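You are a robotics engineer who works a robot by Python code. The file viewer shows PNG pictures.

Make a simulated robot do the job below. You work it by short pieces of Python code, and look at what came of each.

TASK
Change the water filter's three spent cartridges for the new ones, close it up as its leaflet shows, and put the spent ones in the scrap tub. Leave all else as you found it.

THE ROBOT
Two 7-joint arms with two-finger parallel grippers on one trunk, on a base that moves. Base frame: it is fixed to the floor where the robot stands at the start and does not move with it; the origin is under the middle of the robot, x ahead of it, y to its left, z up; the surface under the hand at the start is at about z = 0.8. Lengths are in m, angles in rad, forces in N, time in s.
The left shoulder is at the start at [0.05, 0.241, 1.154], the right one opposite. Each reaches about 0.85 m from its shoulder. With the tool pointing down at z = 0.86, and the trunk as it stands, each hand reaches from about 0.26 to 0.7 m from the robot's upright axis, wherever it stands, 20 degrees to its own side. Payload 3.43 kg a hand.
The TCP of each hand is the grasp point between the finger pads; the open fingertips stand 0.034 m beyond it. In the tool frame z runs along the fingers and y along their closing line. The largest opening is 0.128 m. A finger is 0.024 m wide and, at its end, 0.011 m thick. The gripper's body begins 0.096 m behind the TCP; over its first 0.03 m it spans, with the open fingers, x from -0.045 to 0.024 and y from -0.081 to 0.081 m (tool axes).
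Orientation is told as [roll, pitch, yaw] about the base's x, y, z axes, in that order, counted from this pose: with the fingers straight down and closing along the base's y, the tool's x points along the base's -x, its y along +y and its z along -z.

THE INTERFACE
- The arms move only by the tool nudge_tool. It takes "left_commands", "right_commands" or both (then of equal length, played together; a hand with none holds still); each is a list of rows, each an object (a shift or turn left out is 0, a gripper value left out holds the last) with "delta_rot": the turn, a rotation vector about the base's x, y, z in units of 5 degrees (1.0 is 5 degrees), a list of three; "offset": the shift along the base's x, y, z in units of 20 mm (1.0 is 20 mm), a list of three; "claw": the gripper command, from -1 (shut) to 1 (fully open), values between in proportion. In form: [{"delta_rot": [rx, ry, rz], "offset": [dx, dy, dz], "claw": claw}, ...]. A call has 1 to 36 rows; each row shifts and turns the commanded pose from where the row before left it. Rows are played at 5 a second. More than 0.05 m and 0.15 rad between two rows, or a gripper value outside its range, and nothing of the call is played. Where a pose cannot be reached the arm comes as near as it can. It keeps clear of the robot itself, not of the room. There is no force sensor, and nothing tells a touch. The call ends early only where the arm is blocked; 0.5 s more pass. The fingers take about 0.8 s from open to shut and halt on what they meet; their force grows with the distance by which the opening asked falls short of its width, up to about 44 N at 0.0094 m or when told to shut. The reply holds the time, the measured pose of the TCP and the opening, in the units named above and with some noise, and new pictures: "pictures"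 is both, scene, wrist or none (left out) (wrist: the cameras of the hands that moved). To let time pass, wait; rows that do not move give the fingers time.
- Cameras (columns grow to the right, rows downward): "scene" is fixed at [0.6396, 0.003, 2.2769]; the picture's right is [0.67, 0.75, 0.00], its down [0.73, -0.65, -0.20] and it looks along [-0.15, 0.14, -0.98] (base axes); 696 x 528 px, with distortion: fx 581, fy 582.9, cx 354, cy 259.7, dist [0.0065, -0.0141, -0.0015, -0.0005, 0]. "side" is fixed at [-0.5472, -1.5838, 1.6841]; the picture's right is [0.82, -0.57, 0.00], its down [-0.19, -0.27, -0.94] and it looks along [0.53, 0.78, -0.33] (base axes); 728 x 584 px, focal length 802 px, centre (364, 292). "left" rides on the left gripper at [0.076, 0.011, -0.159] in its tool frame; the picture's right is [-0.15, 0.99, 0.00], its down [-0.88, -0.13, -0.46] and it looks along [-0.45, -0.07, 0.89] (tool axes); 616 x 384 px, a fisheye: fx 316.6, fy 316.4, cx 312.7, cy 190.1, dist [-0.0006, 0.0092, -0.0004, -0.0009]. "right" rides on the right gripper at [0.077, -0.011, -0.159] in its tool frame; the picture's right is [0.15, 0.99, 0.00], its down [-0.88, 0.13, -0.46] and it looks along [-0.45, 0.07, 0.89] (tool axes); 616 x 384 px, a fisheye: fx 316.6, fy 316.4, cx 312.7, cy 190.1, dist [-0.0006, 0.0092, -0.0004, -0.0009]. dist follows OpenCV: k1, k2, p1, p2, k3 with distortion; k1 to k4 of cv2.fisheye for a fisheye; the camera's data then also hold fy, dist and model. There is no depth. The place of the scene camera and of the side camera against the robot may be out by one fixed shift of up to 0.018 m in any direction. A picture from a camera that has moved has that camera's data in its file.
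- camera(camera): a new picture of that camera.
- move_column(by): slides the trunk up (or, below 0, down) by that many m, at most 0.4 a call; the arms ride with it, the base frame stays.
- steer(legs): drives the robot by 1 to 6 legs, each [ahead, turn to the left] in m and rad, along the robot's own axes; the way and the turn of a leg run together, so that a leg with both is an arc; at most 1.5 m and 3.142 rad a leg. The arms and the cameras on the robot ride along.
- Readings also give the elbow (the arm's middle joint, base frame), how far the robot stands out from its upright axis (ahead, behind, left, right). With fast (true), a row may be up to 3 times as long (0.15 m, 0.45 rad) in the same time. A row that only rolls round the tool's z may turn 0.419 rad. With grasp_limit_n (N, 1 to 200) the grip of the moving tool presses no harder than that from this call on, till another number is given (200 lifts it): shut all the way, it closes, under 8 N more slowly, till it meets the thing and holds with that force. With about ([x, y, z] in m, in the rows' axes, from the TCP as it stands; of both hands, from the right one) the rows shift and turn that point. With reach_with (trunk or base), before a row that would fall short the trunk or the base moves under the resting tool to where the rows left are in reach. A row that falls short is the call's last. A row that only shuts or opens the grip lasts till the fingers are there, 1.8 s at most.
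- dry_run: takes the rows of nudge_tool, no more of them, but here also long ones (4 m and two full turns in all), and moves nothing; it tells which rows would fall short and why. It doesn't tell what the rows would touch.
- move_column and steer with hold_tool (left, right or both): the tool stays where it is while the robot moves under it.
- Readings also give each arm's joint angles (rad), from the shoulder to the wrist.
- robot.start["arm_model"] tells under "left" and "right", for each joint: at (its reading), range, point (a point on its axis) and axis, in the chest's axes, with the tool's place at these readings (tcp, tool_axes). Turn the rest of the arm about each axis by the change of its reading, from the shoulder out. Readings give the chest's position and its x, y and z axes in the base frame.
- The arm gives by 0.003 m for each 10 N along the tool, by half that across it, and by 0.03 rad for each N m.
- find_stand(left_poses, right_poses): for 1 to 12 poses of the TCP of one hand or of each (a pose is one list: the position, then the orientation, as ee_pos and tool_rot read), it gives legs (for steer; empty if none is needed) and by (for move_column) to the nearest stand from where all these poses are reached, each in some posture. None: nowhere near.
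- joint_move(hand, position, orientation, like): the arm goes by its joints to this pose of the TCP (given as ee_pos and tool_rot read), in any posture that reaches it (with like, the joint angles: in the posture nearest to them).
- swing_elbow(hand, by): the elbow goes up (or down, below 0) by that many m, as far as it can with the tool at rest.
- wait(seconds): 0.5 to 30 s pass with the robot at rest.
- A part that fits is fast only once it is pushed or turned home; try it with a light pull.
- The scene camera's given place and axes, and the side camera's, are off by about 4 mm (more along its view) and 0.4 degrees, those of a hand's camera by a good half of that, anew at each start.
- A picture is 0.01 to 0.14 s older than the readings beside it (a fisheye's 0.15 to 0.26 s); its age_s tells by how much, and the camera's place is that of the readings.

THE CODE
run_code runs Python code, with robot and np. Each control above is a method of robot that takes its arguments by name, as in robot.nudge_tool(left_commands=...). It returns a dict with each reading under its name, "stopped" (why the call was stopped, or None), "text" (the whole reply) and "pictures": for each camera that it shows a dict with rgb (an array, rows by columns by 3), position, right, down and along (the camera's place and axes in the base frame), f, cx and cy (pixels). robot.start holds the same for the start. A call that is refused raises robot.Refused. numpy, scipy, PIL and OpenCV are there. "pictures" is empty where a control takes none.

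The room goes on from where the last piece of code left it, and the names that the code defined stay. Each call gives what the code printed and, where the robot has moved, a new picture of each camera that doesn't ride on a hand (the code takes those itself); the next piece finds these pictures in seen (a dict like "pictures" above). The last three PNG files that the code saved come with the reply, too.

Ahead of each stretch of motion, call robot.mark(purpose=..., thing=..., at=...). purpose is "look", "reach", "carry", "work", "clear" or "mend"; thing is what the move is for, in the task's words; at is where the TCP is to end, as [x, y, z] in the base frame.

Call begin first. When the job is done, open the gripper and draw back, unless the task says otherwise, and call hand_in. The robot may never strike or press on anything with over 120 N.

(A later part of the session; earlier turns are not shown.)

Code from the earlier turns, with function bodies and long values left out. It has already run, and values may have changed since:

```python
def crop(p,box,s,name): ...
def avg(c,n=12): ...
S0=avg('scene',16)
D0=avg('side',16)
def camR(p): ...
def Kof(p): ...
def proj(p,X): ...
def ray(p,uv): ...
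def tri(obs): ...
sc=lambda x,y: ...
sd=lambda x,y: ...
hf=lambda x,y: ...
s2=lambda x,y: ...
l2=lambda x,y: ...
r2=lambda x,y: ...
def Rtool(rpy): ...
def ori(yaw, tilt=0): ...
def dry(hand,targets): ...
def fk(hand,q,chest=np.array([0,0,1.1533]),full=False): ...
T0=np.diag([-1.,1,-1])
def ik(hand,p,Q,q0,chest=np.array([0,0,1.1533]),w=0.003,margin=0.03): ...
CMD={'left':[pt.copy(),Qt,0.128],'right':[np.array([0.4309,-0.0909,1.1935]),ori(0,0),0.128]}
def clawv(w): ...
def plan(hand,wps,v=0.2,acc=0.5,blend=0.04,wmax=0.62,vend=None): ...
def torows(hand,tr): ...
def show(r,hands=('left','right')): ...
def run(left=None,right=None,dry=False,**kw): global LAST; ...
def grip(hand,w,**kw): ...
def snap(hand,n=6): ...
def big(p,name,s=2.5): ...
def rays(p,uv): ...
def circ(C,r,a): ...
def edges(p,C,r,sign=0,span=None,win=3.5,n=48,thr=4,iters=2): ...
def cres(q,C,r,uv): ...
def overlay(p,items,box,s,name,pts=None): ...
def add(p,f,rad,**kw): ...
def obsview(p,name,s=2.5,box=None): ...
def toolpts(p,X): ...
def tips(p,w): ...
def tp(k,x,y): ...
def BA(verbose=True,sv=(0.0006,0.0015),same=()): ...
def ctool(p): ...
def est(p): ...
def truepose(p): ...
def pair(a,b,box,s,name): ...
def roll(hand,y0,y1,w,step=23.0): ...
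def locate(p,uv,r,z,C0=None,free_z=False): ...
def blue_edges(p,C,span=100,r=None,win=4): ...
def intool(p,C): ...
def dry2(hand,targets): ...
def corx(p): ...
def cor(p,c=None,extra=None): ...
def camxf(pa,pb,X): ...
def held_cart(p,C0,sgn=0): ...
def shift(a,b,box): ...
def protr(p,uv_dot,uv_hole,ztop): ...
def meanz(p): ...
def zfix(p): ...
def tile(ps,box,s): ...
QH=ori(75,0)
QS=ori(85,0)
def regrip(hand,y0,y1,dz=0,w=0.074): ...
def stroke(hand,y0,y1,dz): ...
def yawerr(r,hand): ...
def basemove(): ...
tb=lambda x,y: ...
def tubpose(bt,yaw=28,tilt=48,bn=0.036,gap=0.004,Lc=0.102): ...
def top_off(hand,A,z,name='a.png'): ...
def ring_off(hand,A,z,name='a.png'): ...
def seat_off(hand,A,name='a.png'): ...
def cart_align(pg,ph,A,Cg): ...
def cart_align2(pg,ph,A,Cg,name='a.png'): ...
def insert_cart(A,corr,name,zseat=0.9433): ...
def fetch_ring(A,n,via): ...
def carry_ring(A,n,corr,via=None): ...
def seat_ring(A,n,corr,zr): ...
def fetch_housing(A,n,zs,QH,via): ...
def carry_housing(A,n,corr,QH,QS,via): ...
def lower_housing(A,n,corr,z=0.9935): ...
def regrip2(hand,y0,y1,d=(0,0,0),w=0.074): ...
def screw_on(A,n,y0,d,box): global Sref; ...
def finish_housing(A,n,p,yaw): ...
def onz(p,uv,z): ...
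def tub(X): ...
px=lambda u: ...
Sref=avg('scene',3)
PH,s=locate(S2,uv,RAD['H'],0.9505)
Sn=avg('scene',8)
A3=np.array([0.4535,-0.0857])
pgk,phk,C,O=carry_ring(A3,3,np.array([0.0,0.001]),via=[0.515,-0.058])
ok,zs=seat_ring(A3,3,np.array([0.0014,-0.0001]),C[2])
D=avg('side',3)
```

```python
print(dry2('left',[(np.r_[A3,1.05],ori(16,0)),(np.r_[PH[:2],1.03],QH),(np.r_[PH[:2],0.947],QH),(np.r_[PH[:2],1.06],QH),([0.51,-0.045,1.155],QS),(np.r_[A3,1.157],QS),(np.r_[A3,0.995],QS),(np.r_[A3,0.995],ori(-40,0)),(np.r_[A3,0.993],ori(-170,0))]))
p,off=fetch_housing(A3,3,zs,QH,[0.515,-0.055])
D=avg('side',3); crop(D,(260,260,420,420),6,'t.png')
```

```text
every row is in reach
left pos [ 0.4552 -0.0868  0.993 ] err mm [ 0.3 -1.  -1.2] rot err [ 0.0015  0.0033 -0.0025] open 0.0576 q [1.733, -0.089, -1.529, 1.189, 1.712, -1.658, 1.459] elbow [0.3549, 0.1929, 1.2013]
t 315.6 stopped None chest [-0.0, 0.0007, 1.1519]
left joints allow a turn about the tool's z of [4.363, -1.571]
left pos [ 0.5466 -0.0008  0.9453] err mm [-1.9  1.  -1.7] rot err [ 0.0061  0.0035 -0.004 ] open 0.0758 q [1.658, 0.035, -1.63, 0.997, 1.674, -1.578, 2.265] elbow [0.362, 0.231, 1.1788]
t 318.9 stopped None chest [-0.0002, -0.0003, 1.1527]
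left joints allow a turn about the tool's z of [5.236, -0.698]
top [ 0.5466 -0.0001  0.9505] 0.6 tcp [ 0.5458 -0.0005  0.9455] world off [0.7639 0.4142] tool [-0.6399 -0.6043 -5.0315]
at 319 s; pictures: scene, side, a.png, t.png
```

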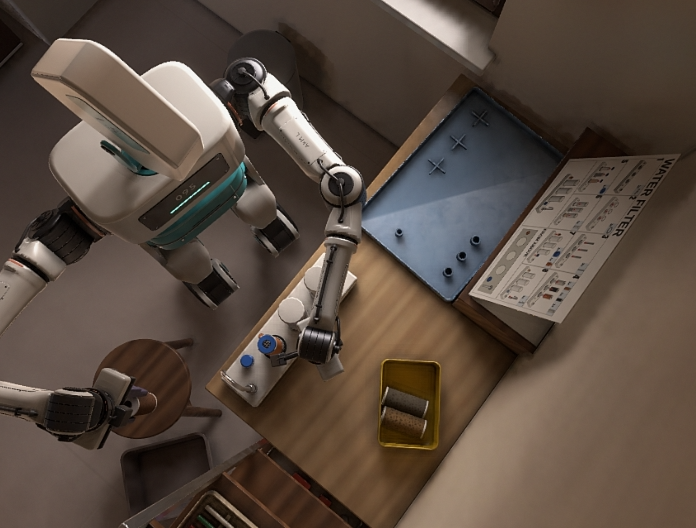

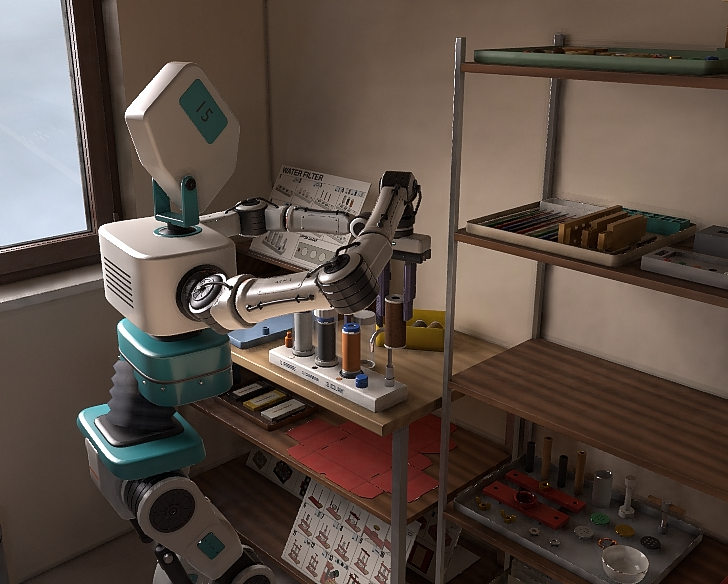

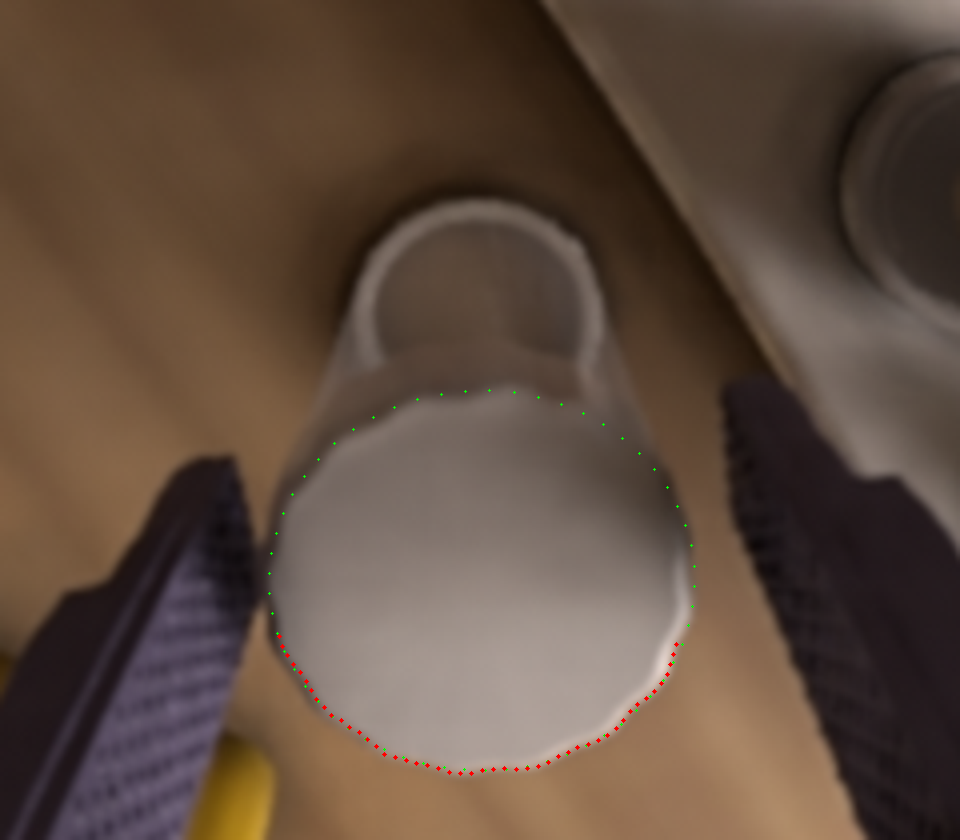

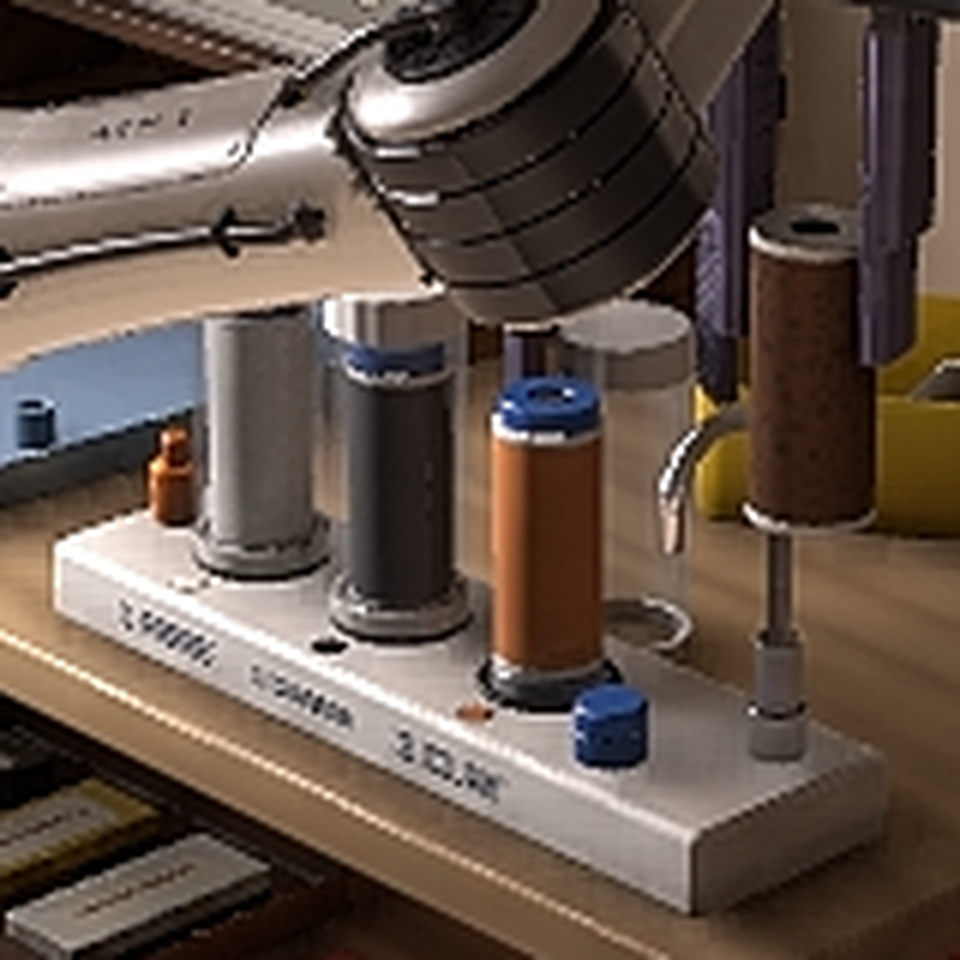

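```python
pgh,pv,M2,O=carry_housing(A3,3,np.array([0.0007,0.0003]),QH,QS,[0.516,-0.046])
D=avg('side',3); crop(D,(260,220,440,400),5,'t.png')
```

```text
left pos [ 0.5483 -0.0011  0.9451] err mm [-0.9  0.4 -1.9] rot err [-0.0008 -0.0029 -0.004 ] open 0.0581 q [1.658, 0.038, -1.628, 1.002, 1.67, -1.571, 2.265] elbow [0.3571, 0.2327, 1.1808]
t 320.0 stopped None chest [-0.0002, -0.0003, 1.1527]
left joints allow a turn about the tool's z of [5.236, -0.698]
left pos [ 0.4524 -0.085   1.1264] err mm [-1.1  0.7  0.4] rot err [ 0.0004  0.004  -0.0025] open 0.0581 q [2.03, -0.154, -1.531, 0.951, 1.97, -1.801, 2.644] elbow [0.3228, 0.1744, 1.2885]
t 322.7 stopped None chest [0.0008, 0.0008, 1.1508]
left joints allow a turn about the tool's z of [5.585, -0.349]
mouth [0.5486 0.0008 0.802 ] 0.28 now [ 0.4517 -0.0836  0.9818] tcp [ 0.4524 -0.0853  1.1256]
seat [ 0.4517 -0.0849  0.8407] 0.13 offset mm [-0.0131 -1.2635]
at 323 s; pictures: scene, side, a.png, t.png
```

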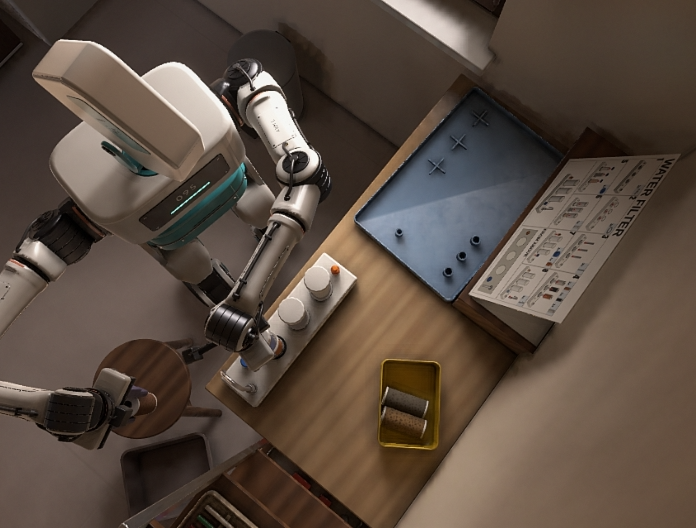

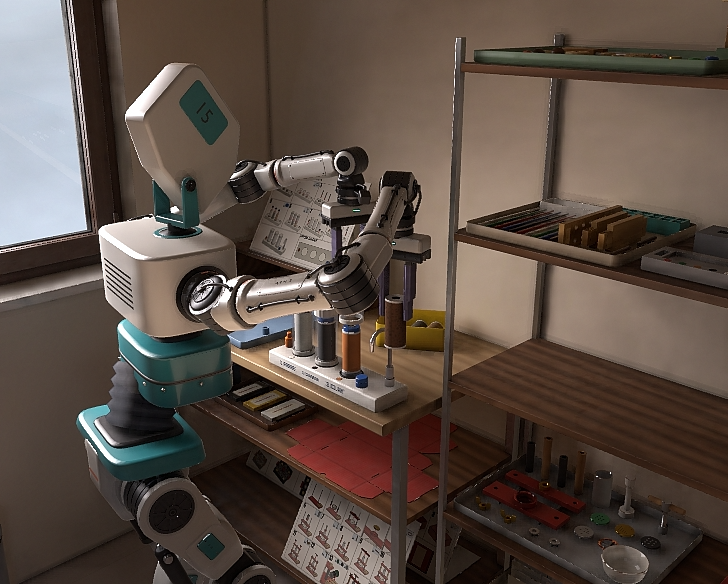

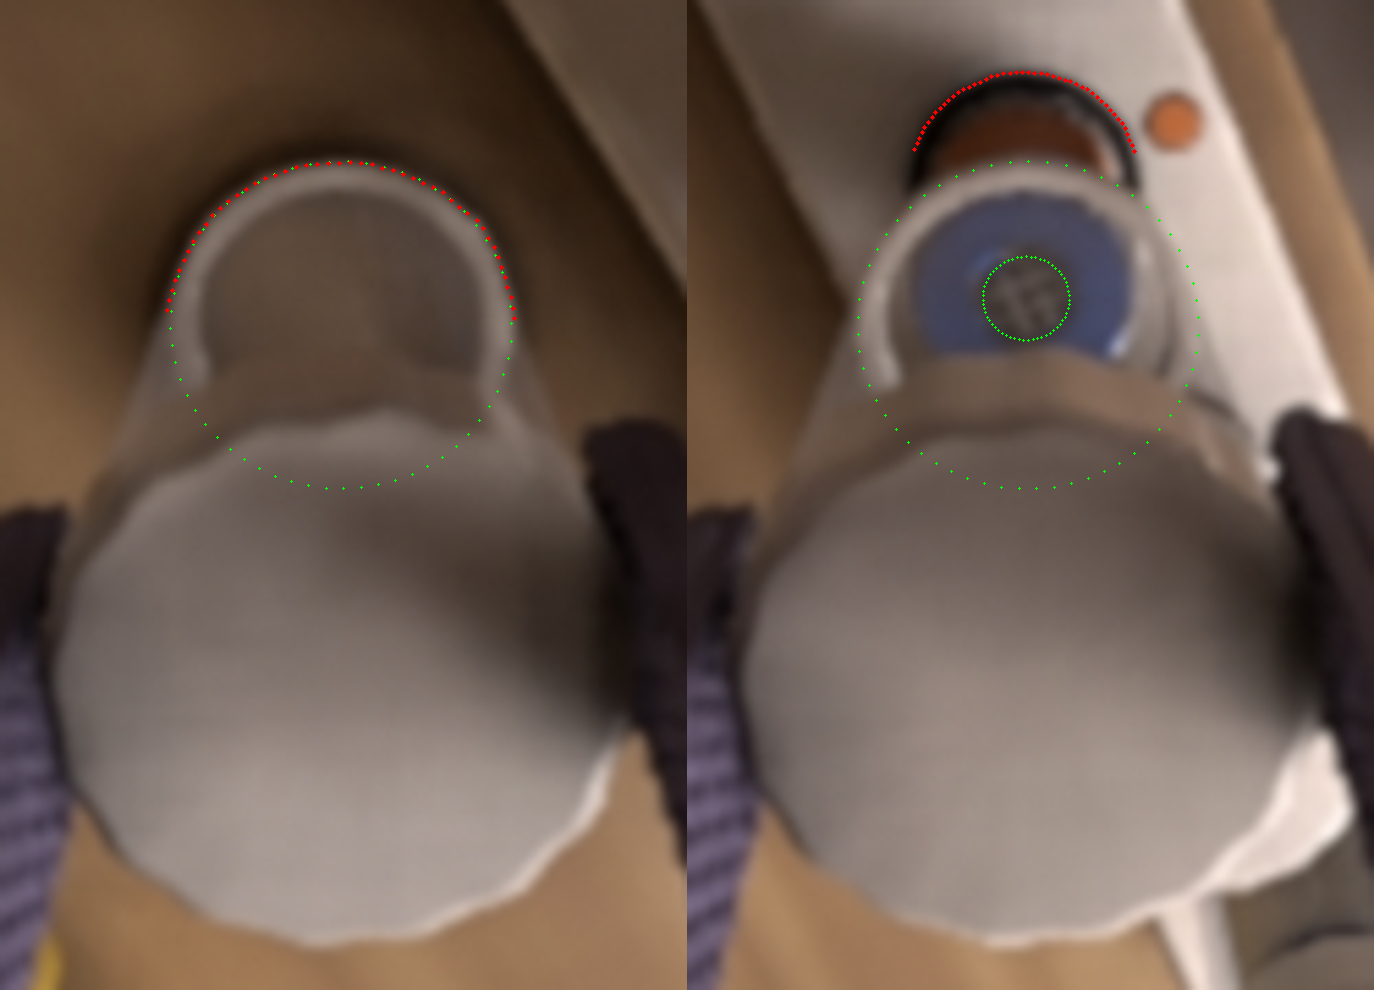

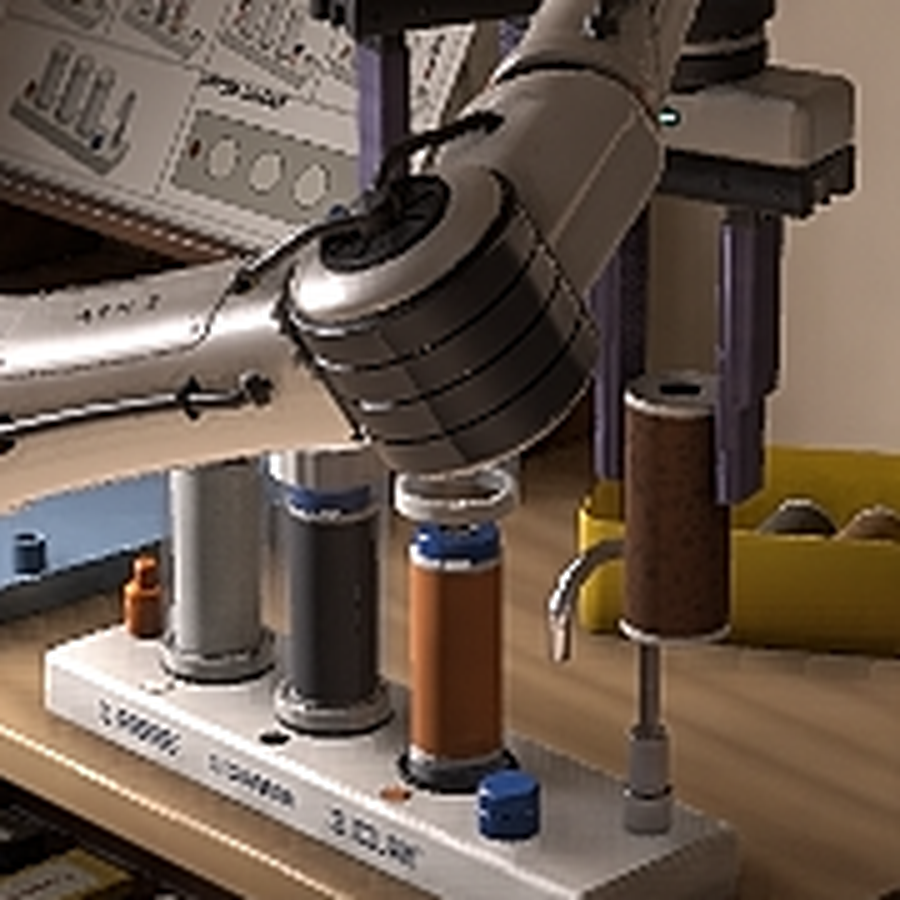

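```python
r=lower_housing(A3,3,np.array([-0.0002,-0.0009]))
p,off=top_off('left',A3,r['left_ee_pos'][2]+0.005)
D=avg('side',3); crop(D,(260,260,420,420),6,'t.png')
print('base',shift(Sn,avg('scene',3),(335,255,360,290)))
```

```text
left pos [ 0.4526 -0.0858  0.9965] err mm [-0.7  0.8  3. ] rot err [ 0.0004  0.004  -0.0025] open 0.0581 q [1.82, -0.084, -1.651, 1.201, 1.843, -1.569, 2.756] elbow [0.3474, 0.1948, 1.2259]
t 325.0 stopped None chest [-0.0015, 0.0009, 1.1515]
left joints allow a turn about the tool's z of [5.76, -0.175]
top [ 0.4514 -0.0859  1.0015] 0.59 tcp [ 0.4521 -0.0859  0.9963] world off [-0.7081  0.0413] tool [ 0.019   0.7224 -5.2372]
base [-0.0935 -0.0158]
at 325 s; pictures: scene, side, a.png, t.png
```

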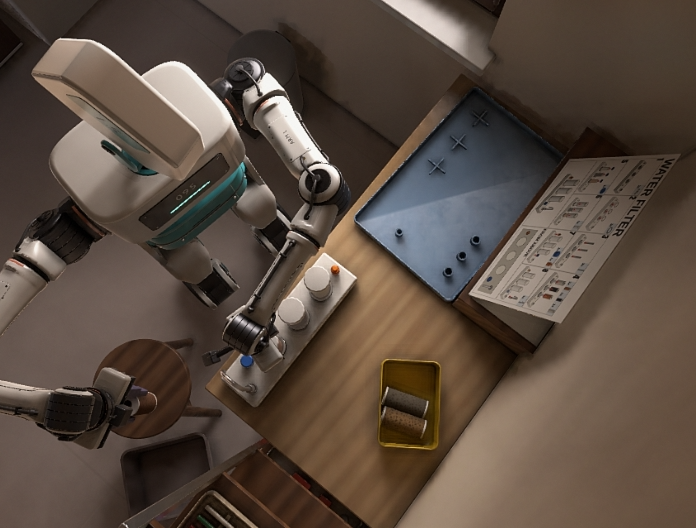

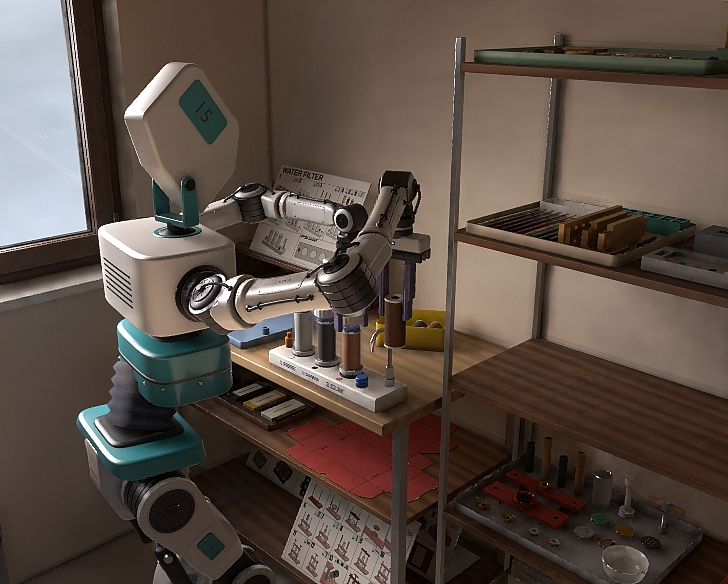

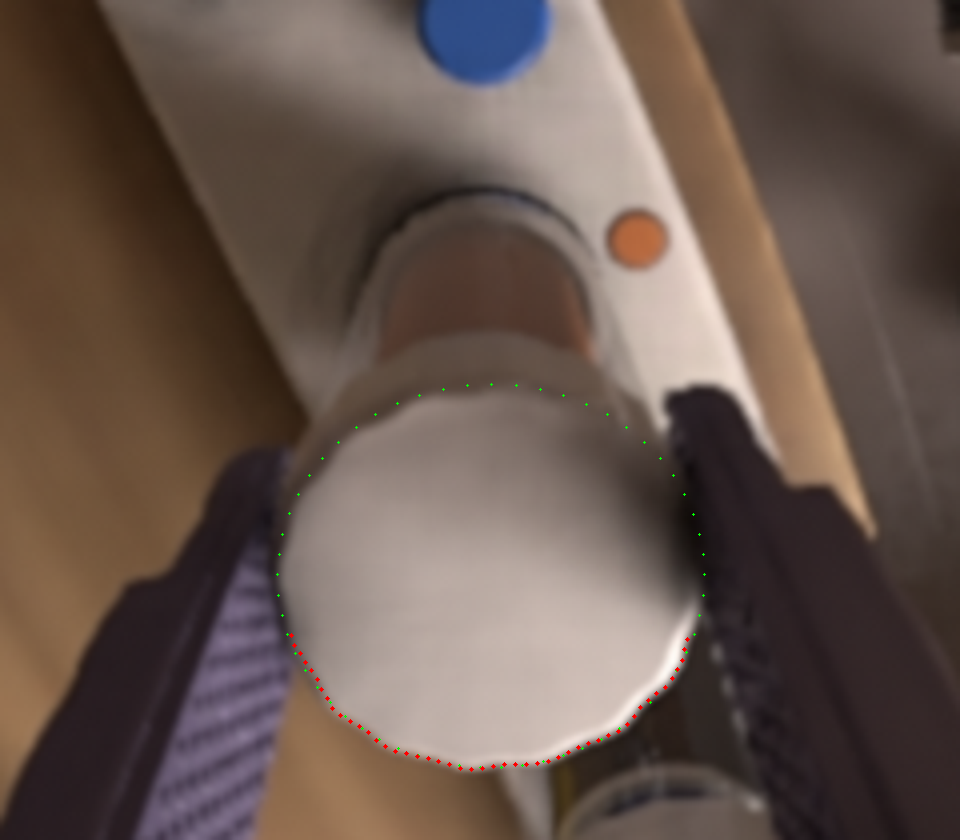

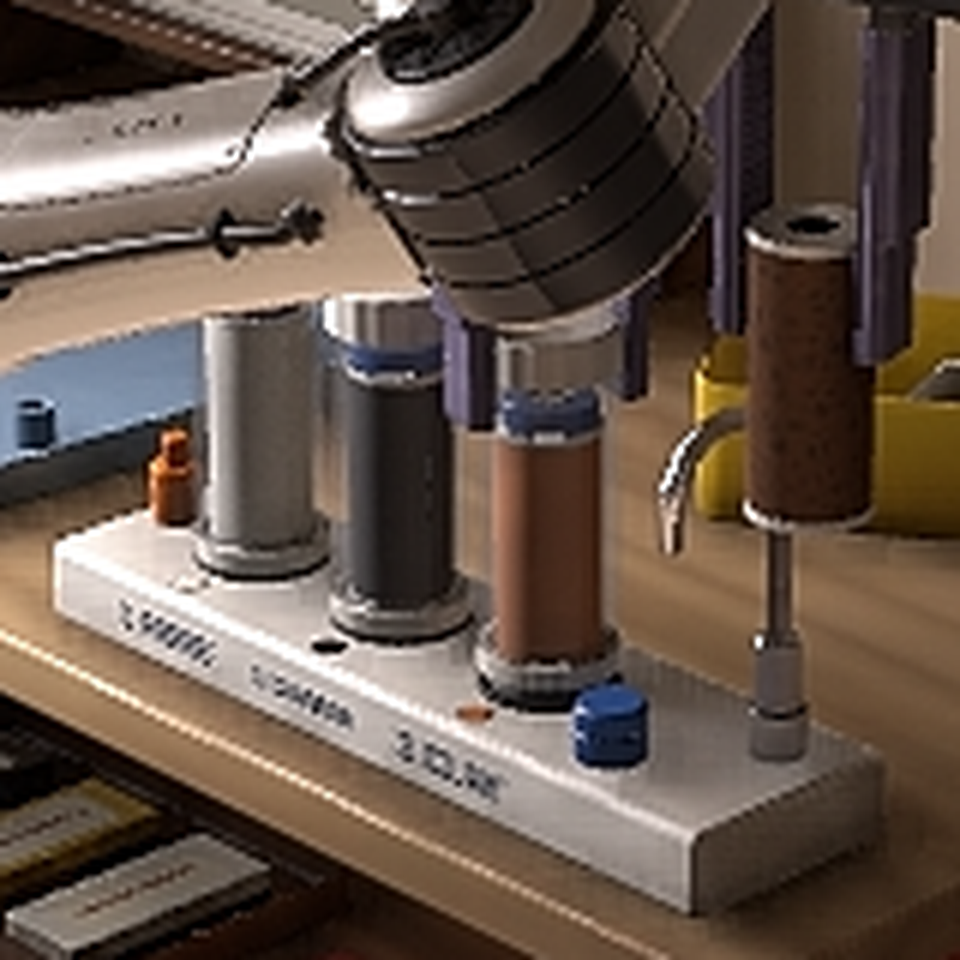

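```python
res=screw_on(A3,3,85,[-0.0003,0.0,0],(330,258,358,290)); print(res)
D=avg('side',6); pair(D0,D,(270,300,410,420),5.5,'t.png')
```

```text
left pos [ 0.4517 -0.0859  0.9935] err mm [-1.6  0.7  0. ] rot err [-0.0006 -0.0021 -0.0009] open 0.0581 q [1.698, -0.082, -1.48, 1.211, 1.662, -1.688, -1.665] elbow [0.358, 0.195, 1.1942]
t 328.0 stopped None chest [-0.0006, 0.0006, 1.1505]
left joints allow a turn about the tool's z of [1.222, -4.712]
== sank 0.0030000000000000027 yawerr -0.0009412712178598711
left pos [ 0.4537 -0.0864  0.992 ] err mm [ 0.4  0.2 -1.5] rot err [-0.0012  0.0008 -0.0059] open 0.0739 q [1.695, -0.084, -1.482, 1.208, 1.658, -1.686, -1.67] elbow [0.3553, 0.1959, 1.193]
t 328.5 stopped None chest [-0.0, -0.0, 1.151]
left joints allow a turn about the tool's z of [1.222, -4.712]
left pos [ 0.4523 -0.0867  0.9921] err mm [-0.7 -0.1 -1.4] rot err [-0.0002 -0.002   0.0055] open 0.0739 q [1.822, -0.084, -1.66, 1.211, 1.841, -1.557, 2.772] elbow [0.3485, 0.1974, 1.2273]
t 331.7 stopped None chest [-0.0008, -0.0006, 1.1526]
left joints allow a turn about the tool's z of [5.76, -0.175]
left pos [ 0.4524 -0.0866  0.9921] err mm [-0.6  0.  -1.4] rot err [-0.0013 -0.0029 -0.0045] open 0.0578 q [1.82, -0.084, -1.658, 1.211, 1.841, -1.559, 2.761] elbow [0.3485, 0.1974, 1.2273]
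t 332.5 stopped None chest [-0.0008, -0.0006, 1.1526]
left joints allow a turn about the tool's z of [5.76, -0.175]
left pos [ 0.4549 -0.0857  0.9903] err mm [ 1.9  0.9 -1.2] rot err [ 0.0021 -0.0006 -0.0009] open 0.0578 q [1.684, -0.082, -1.48, 1.211, 1.648, -1.688, -1.665] elbow [0.3532, 0.196, 1.1933]
t 335.5 stopped None chest [-0.0001, 0.0012, 1.1532]
left joints allow a turn about the tool's z of [1.222, -4.712]
== yawerr -0.0009392712178598592
left pos [ 0.4517 -0.0875  0.9895] err mm [-1.3 -0.9 -2. ] rot err [ 0.      0.     -0.0049] open 0.074 q [1.684, -0.086, -1.48, 1.211, 1.649, -1.688, -1.667] elbow [0.3549, 0.1932, 1.1896]
t 336.1 stopped None chest [-0.0003, 0.0009, 1.1532]
left joints allow a turn about the tool's z of [1.222, -4.712]
left pos [ 0.4517 -0.0877  0.989 ] err mm [-1.3 -1.1 -2.5] rot err [ 0.0007 -0.0031  0.0045] open 0.074 q [1.812, -0.084, -1.653, 1.211, 1.829, -1.56, 2.773] elbow [0.3466, 0.1942, 1.2201]
t 339.3 stopped None chest [-0.0002, 0.0001, 1.1518]
left joints allow a turn about the tool's z of [5.76, -0.175]
left pos [ 0.4519 -0.0875  0.9891] err mm [-1.1 -0.9 -2.4] rot err [ 0.0009 -0.0011 -0.0045] open 0.0576 q [1.812, -0.084, -1.651, 1.211, 1.829, -1.562, 2.763] elbow [0.3466, 0.1942, 1.2201]
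t 340.1 stopped None chest [-0.0002, 0.0002, 1.1518]
left joints allow a turn about the tool's z of [5.76, -0.175]
left pos [ 0.4534 -0.0855  0.9887] err mm [ 0.4  1.1 -1.3] rot err [ 0.0005  0.0008 -0.0042] open 0.0576 q [1.696, -0.08, -1.499, 1.211, 1.669, -1.674, -0.85] elbow [0.356, 0.1993, 1.1927]
t 342.9 stopped None chest [-0.0003, 0.0006, 1.1521]
left joints allow a turn about the tool's z of [2.094, -3.84]
== total 718 yawerr -0.004245019693222654
left pos [ 0.4535 -0.0856  0.9887] err mm [ 0.5  1.  -1.3] rot err [0.0007 0.0008 0.0054] open 0.0576 q [1.691, -0.08, -1.492, 1.211, 1.66, -1.679, -0.981] elbow [0.3551, 0.1937, 1.1903]
t 343.7 stopped None chest [-0.0002, 0.0006, 1.152]
left joints allow a turn about the tool's z of [1.92, -4.014]
== total 726 yawerr 0.0054 base [ 0.0095 -0.008 ]
left pos [ 0.4535 -0.0857  0.9886] err mm [ 0.5  0.9 -1.4] rot err [0.0035 0.0007 0.0212] open 0.0576 q [1.689, -0.08, -1.489, 1.211, 1.656, -1.681, -1.035] elbow [0.3551, 0.1937, 1.1903]
t 344.2 stopped None chest [-0.0003, 0.0006, 1.152]
left joints allow a turn about the tool's z of [1.92, -4.014]
== total 730 yawerr 0.0212 base [ 0.0207 -0.0135]
(array([ 0.453 , -0.0866,  0.99  ]), -135, np.float64(0.021197467231319347))
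at 344 s; pictures: scene, side, t.png
```

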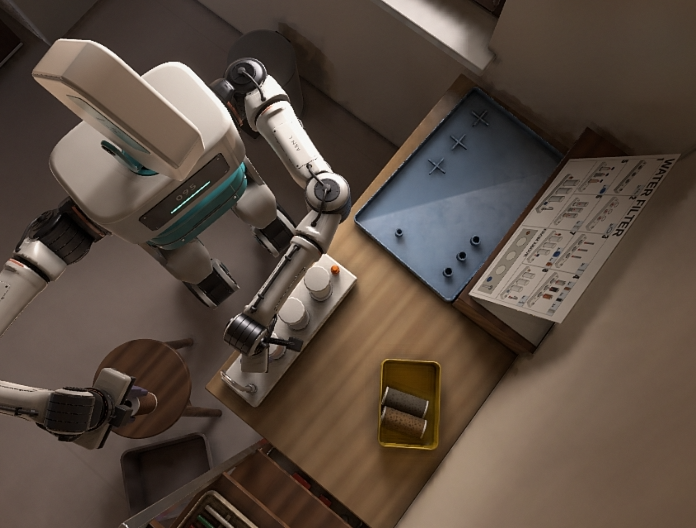

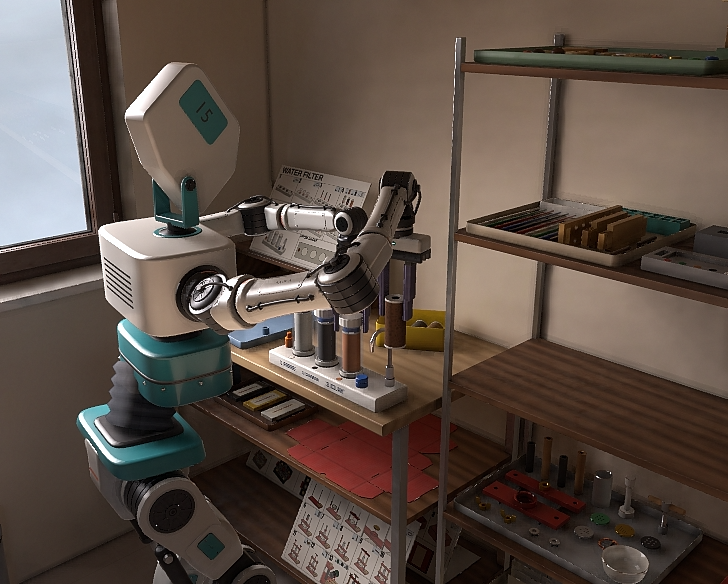

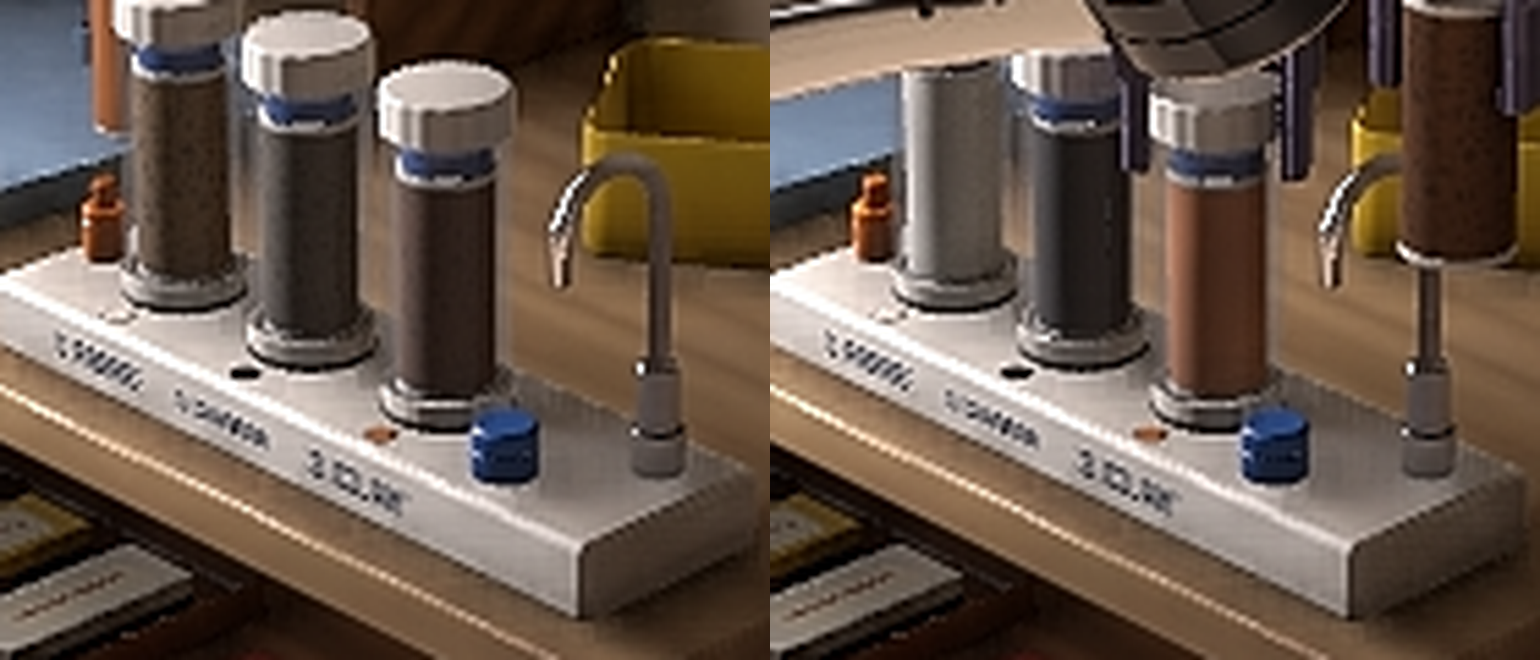

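```python
p_,yaw,e=res
r=run(left=[(p_,ori(yaw-4,0),0.04)]); yaw-=4; e=yawerr(r,'left')
print('total',510+85-yaw,'yawerr',e,'base',shift(Sref,avg('scene',3),(330,258,358,290)))
```

```text
left pos [ 0.4536 -0.0857  0.9886] err mm [ 0.6  0.9 -1.4] rot err [-0.0001 -0.0014  0.035 ] open 0.0576 q [1.703, -0.079, -1.508, 1.211, 1.677, -1.667, -1.091] elbow [0.3558, 0.1981, 1.192]
t 344.8 stopped None chest [-0.0, 0.0004, 1.1515]
left joints allow a turn about the tool's z of [1.745, -4.189]
total 734 yawerr 0.03500715443727051 base [ 0.0195 -0.0103]
at 345 s; pictures: scene, side
```

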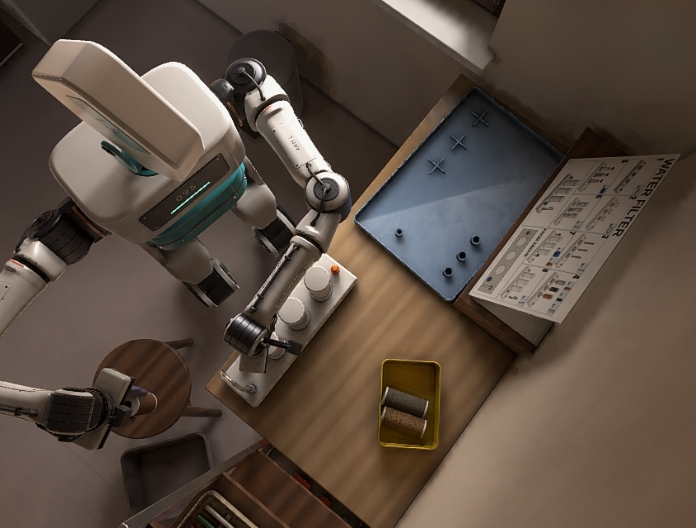

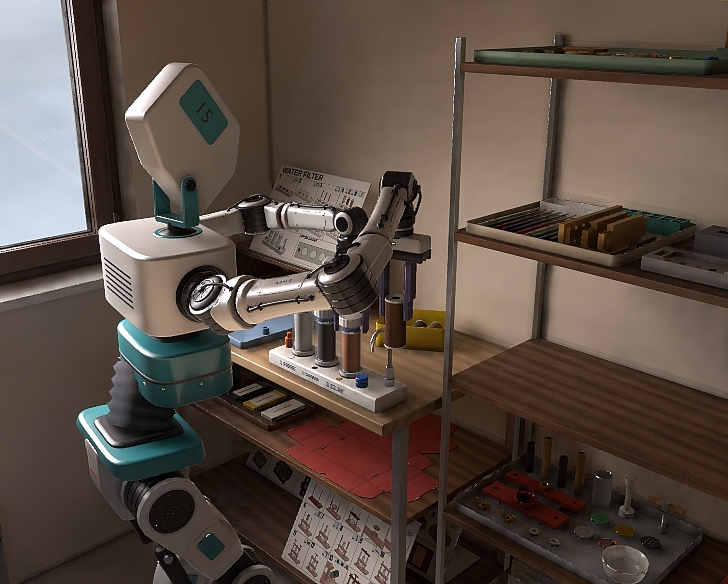

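```python
pf=finish_housing(A3,3,p_,yaw)
St=avg('scene',6); St['hand']='scene'
px2=lambda u:(np.array(u,float)+0.5)/6-0.5+[330,315]
print('spent 2 edge',tub(onz(St,px2([(347,430),(590,517)]),0.8255)).round(4).tolist(),'rim',tub(onz(St,px2([(400,270),(600,277),(305,400),(662,400)]),0.865)).round(4).tolist())
P_,Q_,B=tubpose(-0.041,yaw=33,bn=0.046,Lc=0.096); print(P_,B)
trL=plan('left',[(pf+[0,0,0.075],ori(yaw+8,0)),([0.43,0.10,1.11],ori(-75,0)),([0.36,0.34,1.08],ori(0,0),0.09)],v=0.2,wmax=0.7,blend=[0.03,0.06])
trR=plan('right',[([0.46,-0.15,1.125],ori(27,10)),([0.645,0.0,1.05],ori(31,42)),(P_+[-0.004,0,0.055],Q_),(P_,Q_)],v=0.18,acc=0.35,blend=[0.07,0.05,0.025],vend=(0.04,0.008))
trR=[tuple(CMD['right'])]*7+trR
print(len(trL),len(trR))
for i in range(len(trR)):
    x=trL[min(i,len(trL)-1)][0]; y,Q,w=trR[i]; ax=(Q.as_matrix()@T0)[:,2]; print(x.round(3),y.round(3),(y+0.096*ax).round(3),round(np.linalg.norm(x[:2]-y[:2]),3))
d=run(left=trL,right=trR,dry=True)
```

```text
left pos [ 0.4536 -0.0857  0.9887] err mm [ 0.6  0.9 -3.7] rot err [-0.0001 -0.0014  0.0033] open 0.0576 q [1.705, -0.079, -1.508, 1.213, 1.677, -1.669, -1.091] elbow [0.3558, 0.1981, 1.192]
t 345.2 stopped None chest [0.0003, 0.0004, 1.1514]
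left joints allow a turn about the tool's z of [1.92, -4.189]
== rise under pull 9.999999999998899e-05
left pos [ 0.4518 -0.086   0.9887] err mm [-1.2  0.6 -0.4] rot err [ 0.0014 -0.0001 -0.0047] open 0.0735 q [1.703, -0.084, -1.506, 1.206, 1.677, -1.67, -1.101] elbow [0.3547, 0.1959, 1.1949]
t 346.2 stopped None chest [-0.0002, 0.0002, 1.1516]
left joints allow a turn about the tool's z of [1.92, -4.189]
spent 2 edge [[-0.0522, -0.035], [0.047, -0.0059]] rim [[-0.0356, -0.0983], [0.044, -0.0997], [-0.0714, -0.0459], [0.0695, -0.0532]]
[0.7133 0.0922 0.888 ] [0.7732 0.131  0.8237]
21 29
[ 0.453 -0.087  0.999] [ 0.39  -0.345  1.12 ] [ 0.39  -0.345  1.024] 0.266
[ 0.453 -0.087  1.027] [ 0.39  -0.345  1.12 ] [ 0.39  -0.345  1.024] 0.266
[ 0.452 -0.081  1.059] [ 0.39  -0.345  1.12 ] [ 0.39  -0.345  1.024] 0.271
[ 0.45  -0.06   1.071] [ 0.39  -0.345  1.12 ] [ 0.39  -0.345  1.024] 0.291
[ 0.447 -0.034  1.077] [ 0.39  -0.345  1.12 ] [ 0.39  -0.345  1.024] 0.316
[ 0.443 -0.009  1.083] [ 0.39  -0.345  1.12 ] [ 0.39  -0.345  1.024] 0.34
[0.44  0.017 1.09 ] [ 0.39  -0.345  1.12 ] [ 0.39  -0.345  1.024] 0.365
[0.437 0.043 1.096] [ 0.392 -0.338  1.12 ] [ 0.393 -0.338  1.024] 0.383
[0.434 0.068 1.102] [ 0.399 -0.319  1.121] [ 0.401 -0.318  1.025] 0.388
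[0.43  0.093 1.106] [ 0.411 -0.288  1.121] [ 0.415 -0.285  1.026] 0.382
[0.424 0.119 1.107] [ 0.423 -0.254  1.122] [ 0.43  -0.251  1.027] 0.373
[0.417 0.143 1.105] [ 0.434 -0.221  1.123] [ 0.444 -0.216  1.028] 0.365
[0.41  0.168 1.102] [ 0.448 -0.189  1.123] [ 0.46  -0.183  1.028] 0.359
[0.403 0.193 1.098] [ 0.464 -0.16   1.12 ] [ 0.479 -0.152  1.025] 0.358
[0.396 0.217 1.095] [ 0.485 -0.134  1.114] [ 0.505 -0.123  1.021] 0.362
[0.389 0.242 1.092] [ 0.509 -0.111  1.105] [ 0.535 -0.096  1.014] 0.372
[0.381 0.266 1.089] [ 0.535 -0.089  1.095] [ 0.568 -0.071  1.006] 0.387
[0.374 0.291 1.086] [ 0.561 -0.068  1.084] [ 0.6   -0.046  0.999] 0.405
[0.367 0.316 1.083] [ 0.587 -0.047  1.073] [ 0.631 -0.021  0.992] 0.424
[0.362 0.334 1.081] [ 0.613 -0.026  1.063] [0.663 0.003 0.986] 0.439
[0.36 0.34 1.08] [ 0.637 -0.004  1.049] [0.691 0.028 0.976] 0.442
[0.36 0.34 1.08] [0.656 0.017 1.03 ] [0.712 0.051 0.96 ] 0.438
[0.36 0.34 1.08] [0.671 0.038 1.006] [0.728 0.073 0.938] 0.434
[0.36 0.34 1.08] [0.686 0.059 0.982] [0.744 0.095 0.915] 0.431
[0.36 0.34 1.08] [0.7   0.079 0.958] [0.76  0.118 0.892] 0.429
[0.36 0.34 1.08] [0.71  0.091 0.929] [0.77  0.13  0.865] 0.429
[0.36 0.34 1.08] [0.712 0.092 0.905] [0.772 0.131 0.841] 0.431
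[0.36 0.34 1.08] [0.713 0.092 0.894] [0.773 0.131 0.83 ] 0.431
[0.36 0.34 1.08] [0.713 0.092 0.888] [0.773 0.131 0.824] 0.432
DRY 29 every row is in reach
at 346 s; pictures: scene, side
```

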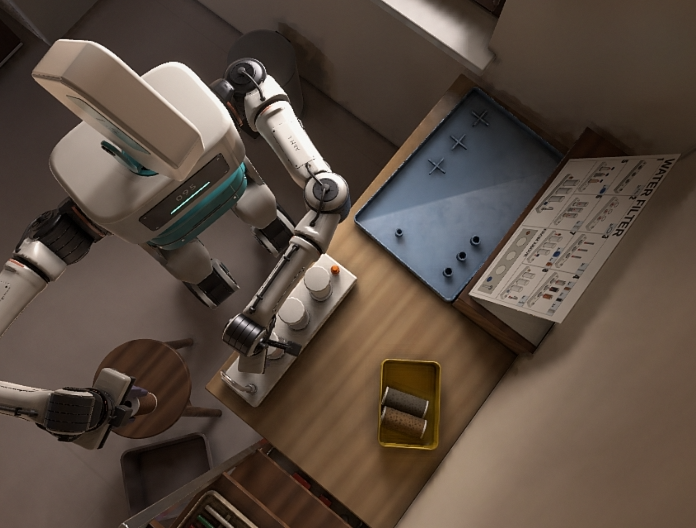

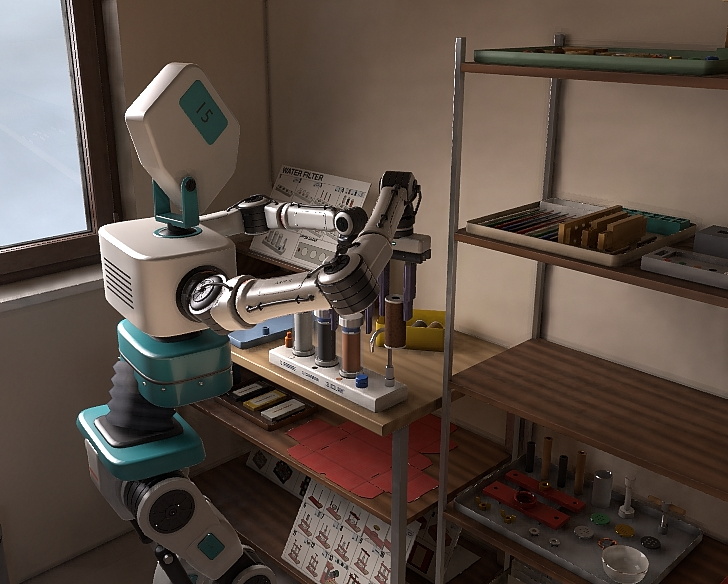

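```python
trL=plan('left',[(pf+[0,0,0.08],ori(yaw+8,0)),([0.43,0.10,1.11],ori(-85,0)),([0.385,0.29,1.09],ori(-30,0),0.10)],v=0.2,wmax=0.7,blend=[0.03,0.06])
robot.mark(purpose='carry',thing='spent cartridge 3',at=list(P_))
r=run(left=trL,right=trR)
pw=snap('right',3); big(pw,'a.png',2)
S1=avg('scene',3); crop(S1,(330,315,490,480),6,'t.png')
```

```text
left pos [0.3841 0.2888 1.0904] err mm [-0.9 -1.2  0.4] rot err [ 0.0018  0.0071 -0.0044] open 0.0993 q [2.115, 1.072, -1.662, 1.937, 1.962, -1.84, 0.377] elbow [0.1897, 0.5033, 1.2405]
right pos [0.7132 0.0917 0.8883] err mm [-0.1 -0.5  0.3] rot err [ 0.0057 -0.0002  0.0013] open 0.0433 q [1.475, -0.044, -1.843, 0.796, 1.304, -0.522, 0.517] elbow [0.3546, -0.2058, 1.1235]
t 352.3 stopped None chest [-0.0005, -0.0005, 1.1556]
left joints allow a turn about the tool's z of [3.316, -2.618]
right joints allow a turn about the tool's z of [2.618, -3.491]
at 352 s; pictures: scene, side, a.png, t.png
```

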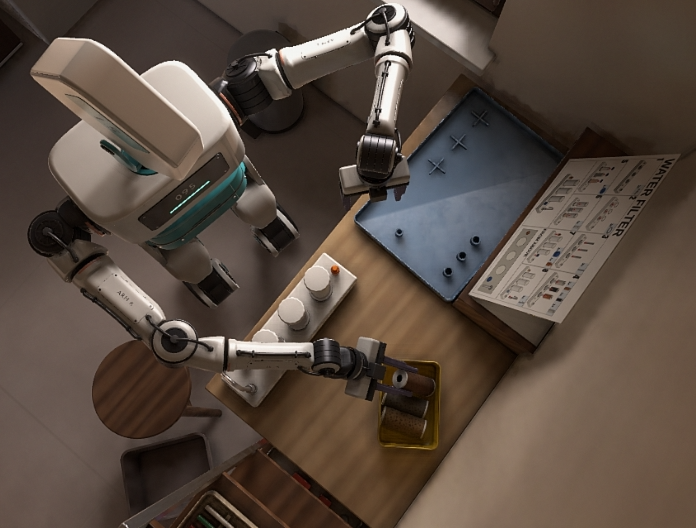

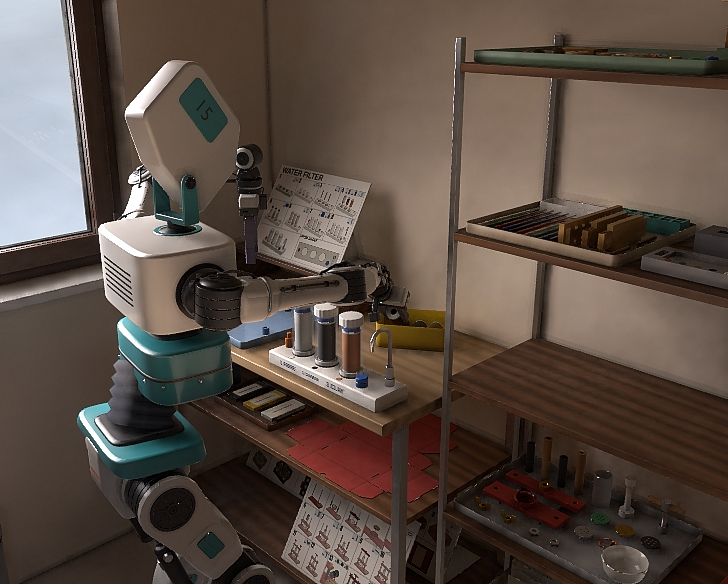

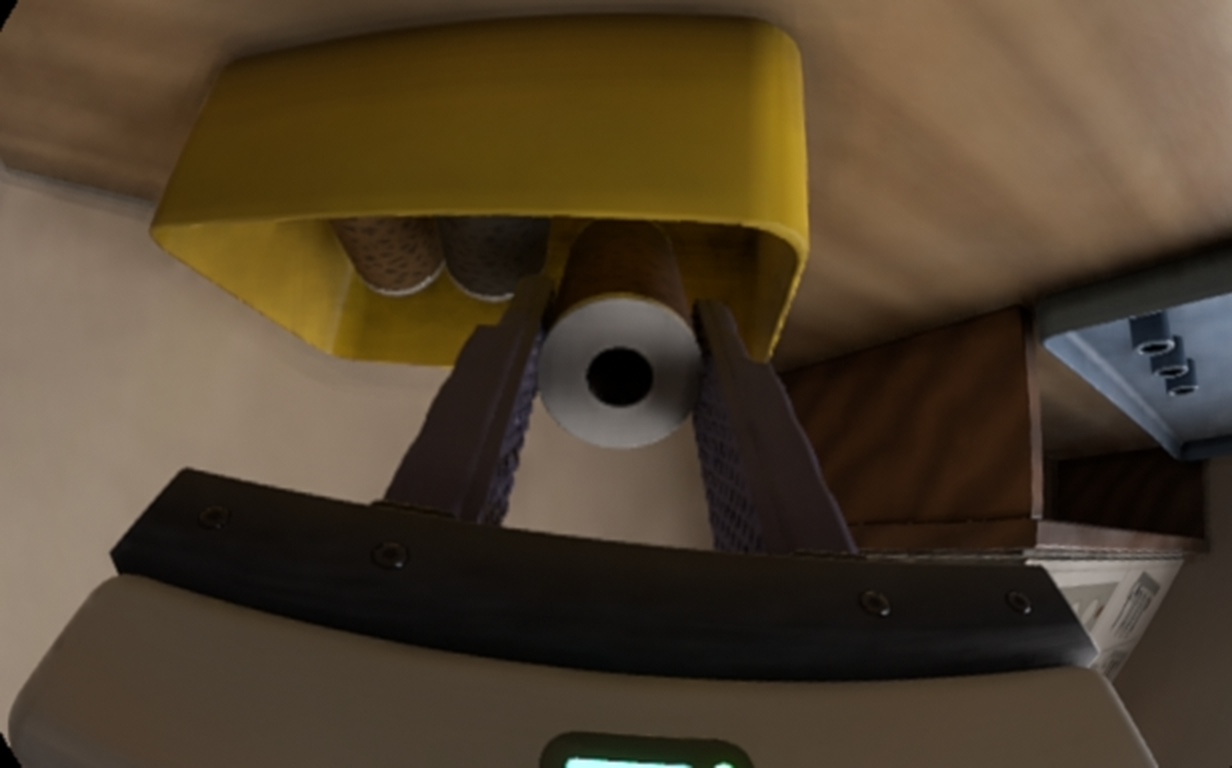

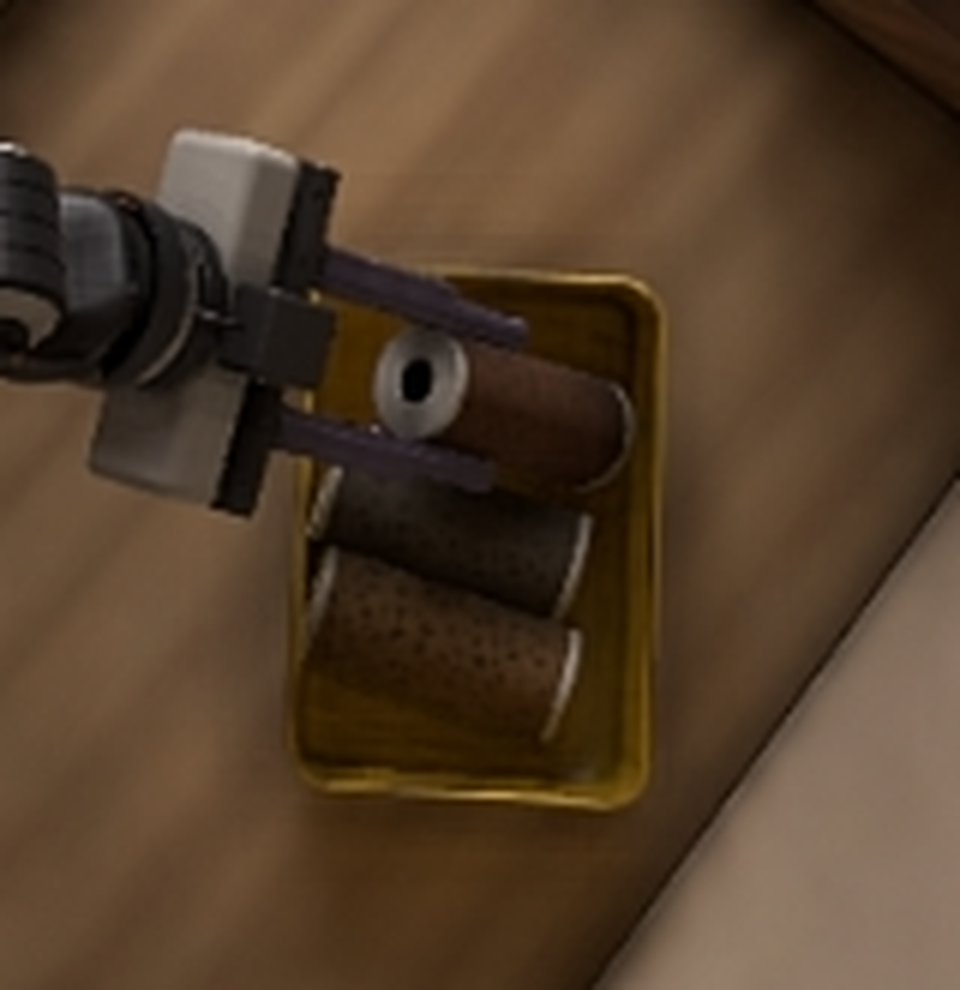

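```python
END=np.array([0.38,-0.29,1.11])
robot.mark(purpose='clear',thing='spent cartridge 3',at=list(END))
run(right=[(P_,Q_,0.059)]*3)
tr=plan('right',[(P_+[-0.025,-0.015,0.10],ori(31,42)),([0.56,-0.05,1.10],ori(26,16),0.10),(END,ori(20,0))],v=0.2,blend=[0.04,0.07])
r=run(right=tr)
SF=avg('scene',10); SF['hand']='scene'; DF=avg('side',10)
pair(S0,SF,(195,85,580,465),2.2,'a.png'); pair(D0,DF,(260,280,455,420),4.4,'b.png'); crop(SF,(330,315,490,480),6,'t.png')
```

```text
right pos [0.7131 0.0898 0.8881] err mm [-0.2 -2.4  0.1] rot err [ 0.004  -0.0001  0.0008] open 0.0591 q [1.473, -0.044, -1.841, 0.789, 1.309, -0.522, 0.508] elbow [0.3546, -0.2058, 1.1235]
t 353.3 stopped None chest [-0.0007, -0.0005, 1.1556]
right joints allow a turn about the tool's z of [2.618, -3.491]
right pos [ 0.3802 -0.2912  1.1096] err mm [ 0.2 -1.2 -0.4] rot err [ 0.0045 -0.0037 -0.0021] open 0.1005 q [2.162, 1.068, -1.66, 1.918, 1.997, -1.866, 0.557] elbow [0.1876, -0.5023, 1.2494]
t 357.4 stopped None chest [-0.0007, -0.0005, 1.1558]
right joints allow a turn about the tool's z of [2.443, -3.491]
at 357 s; pictures: scene, side, a.png, b.png, t.png
```

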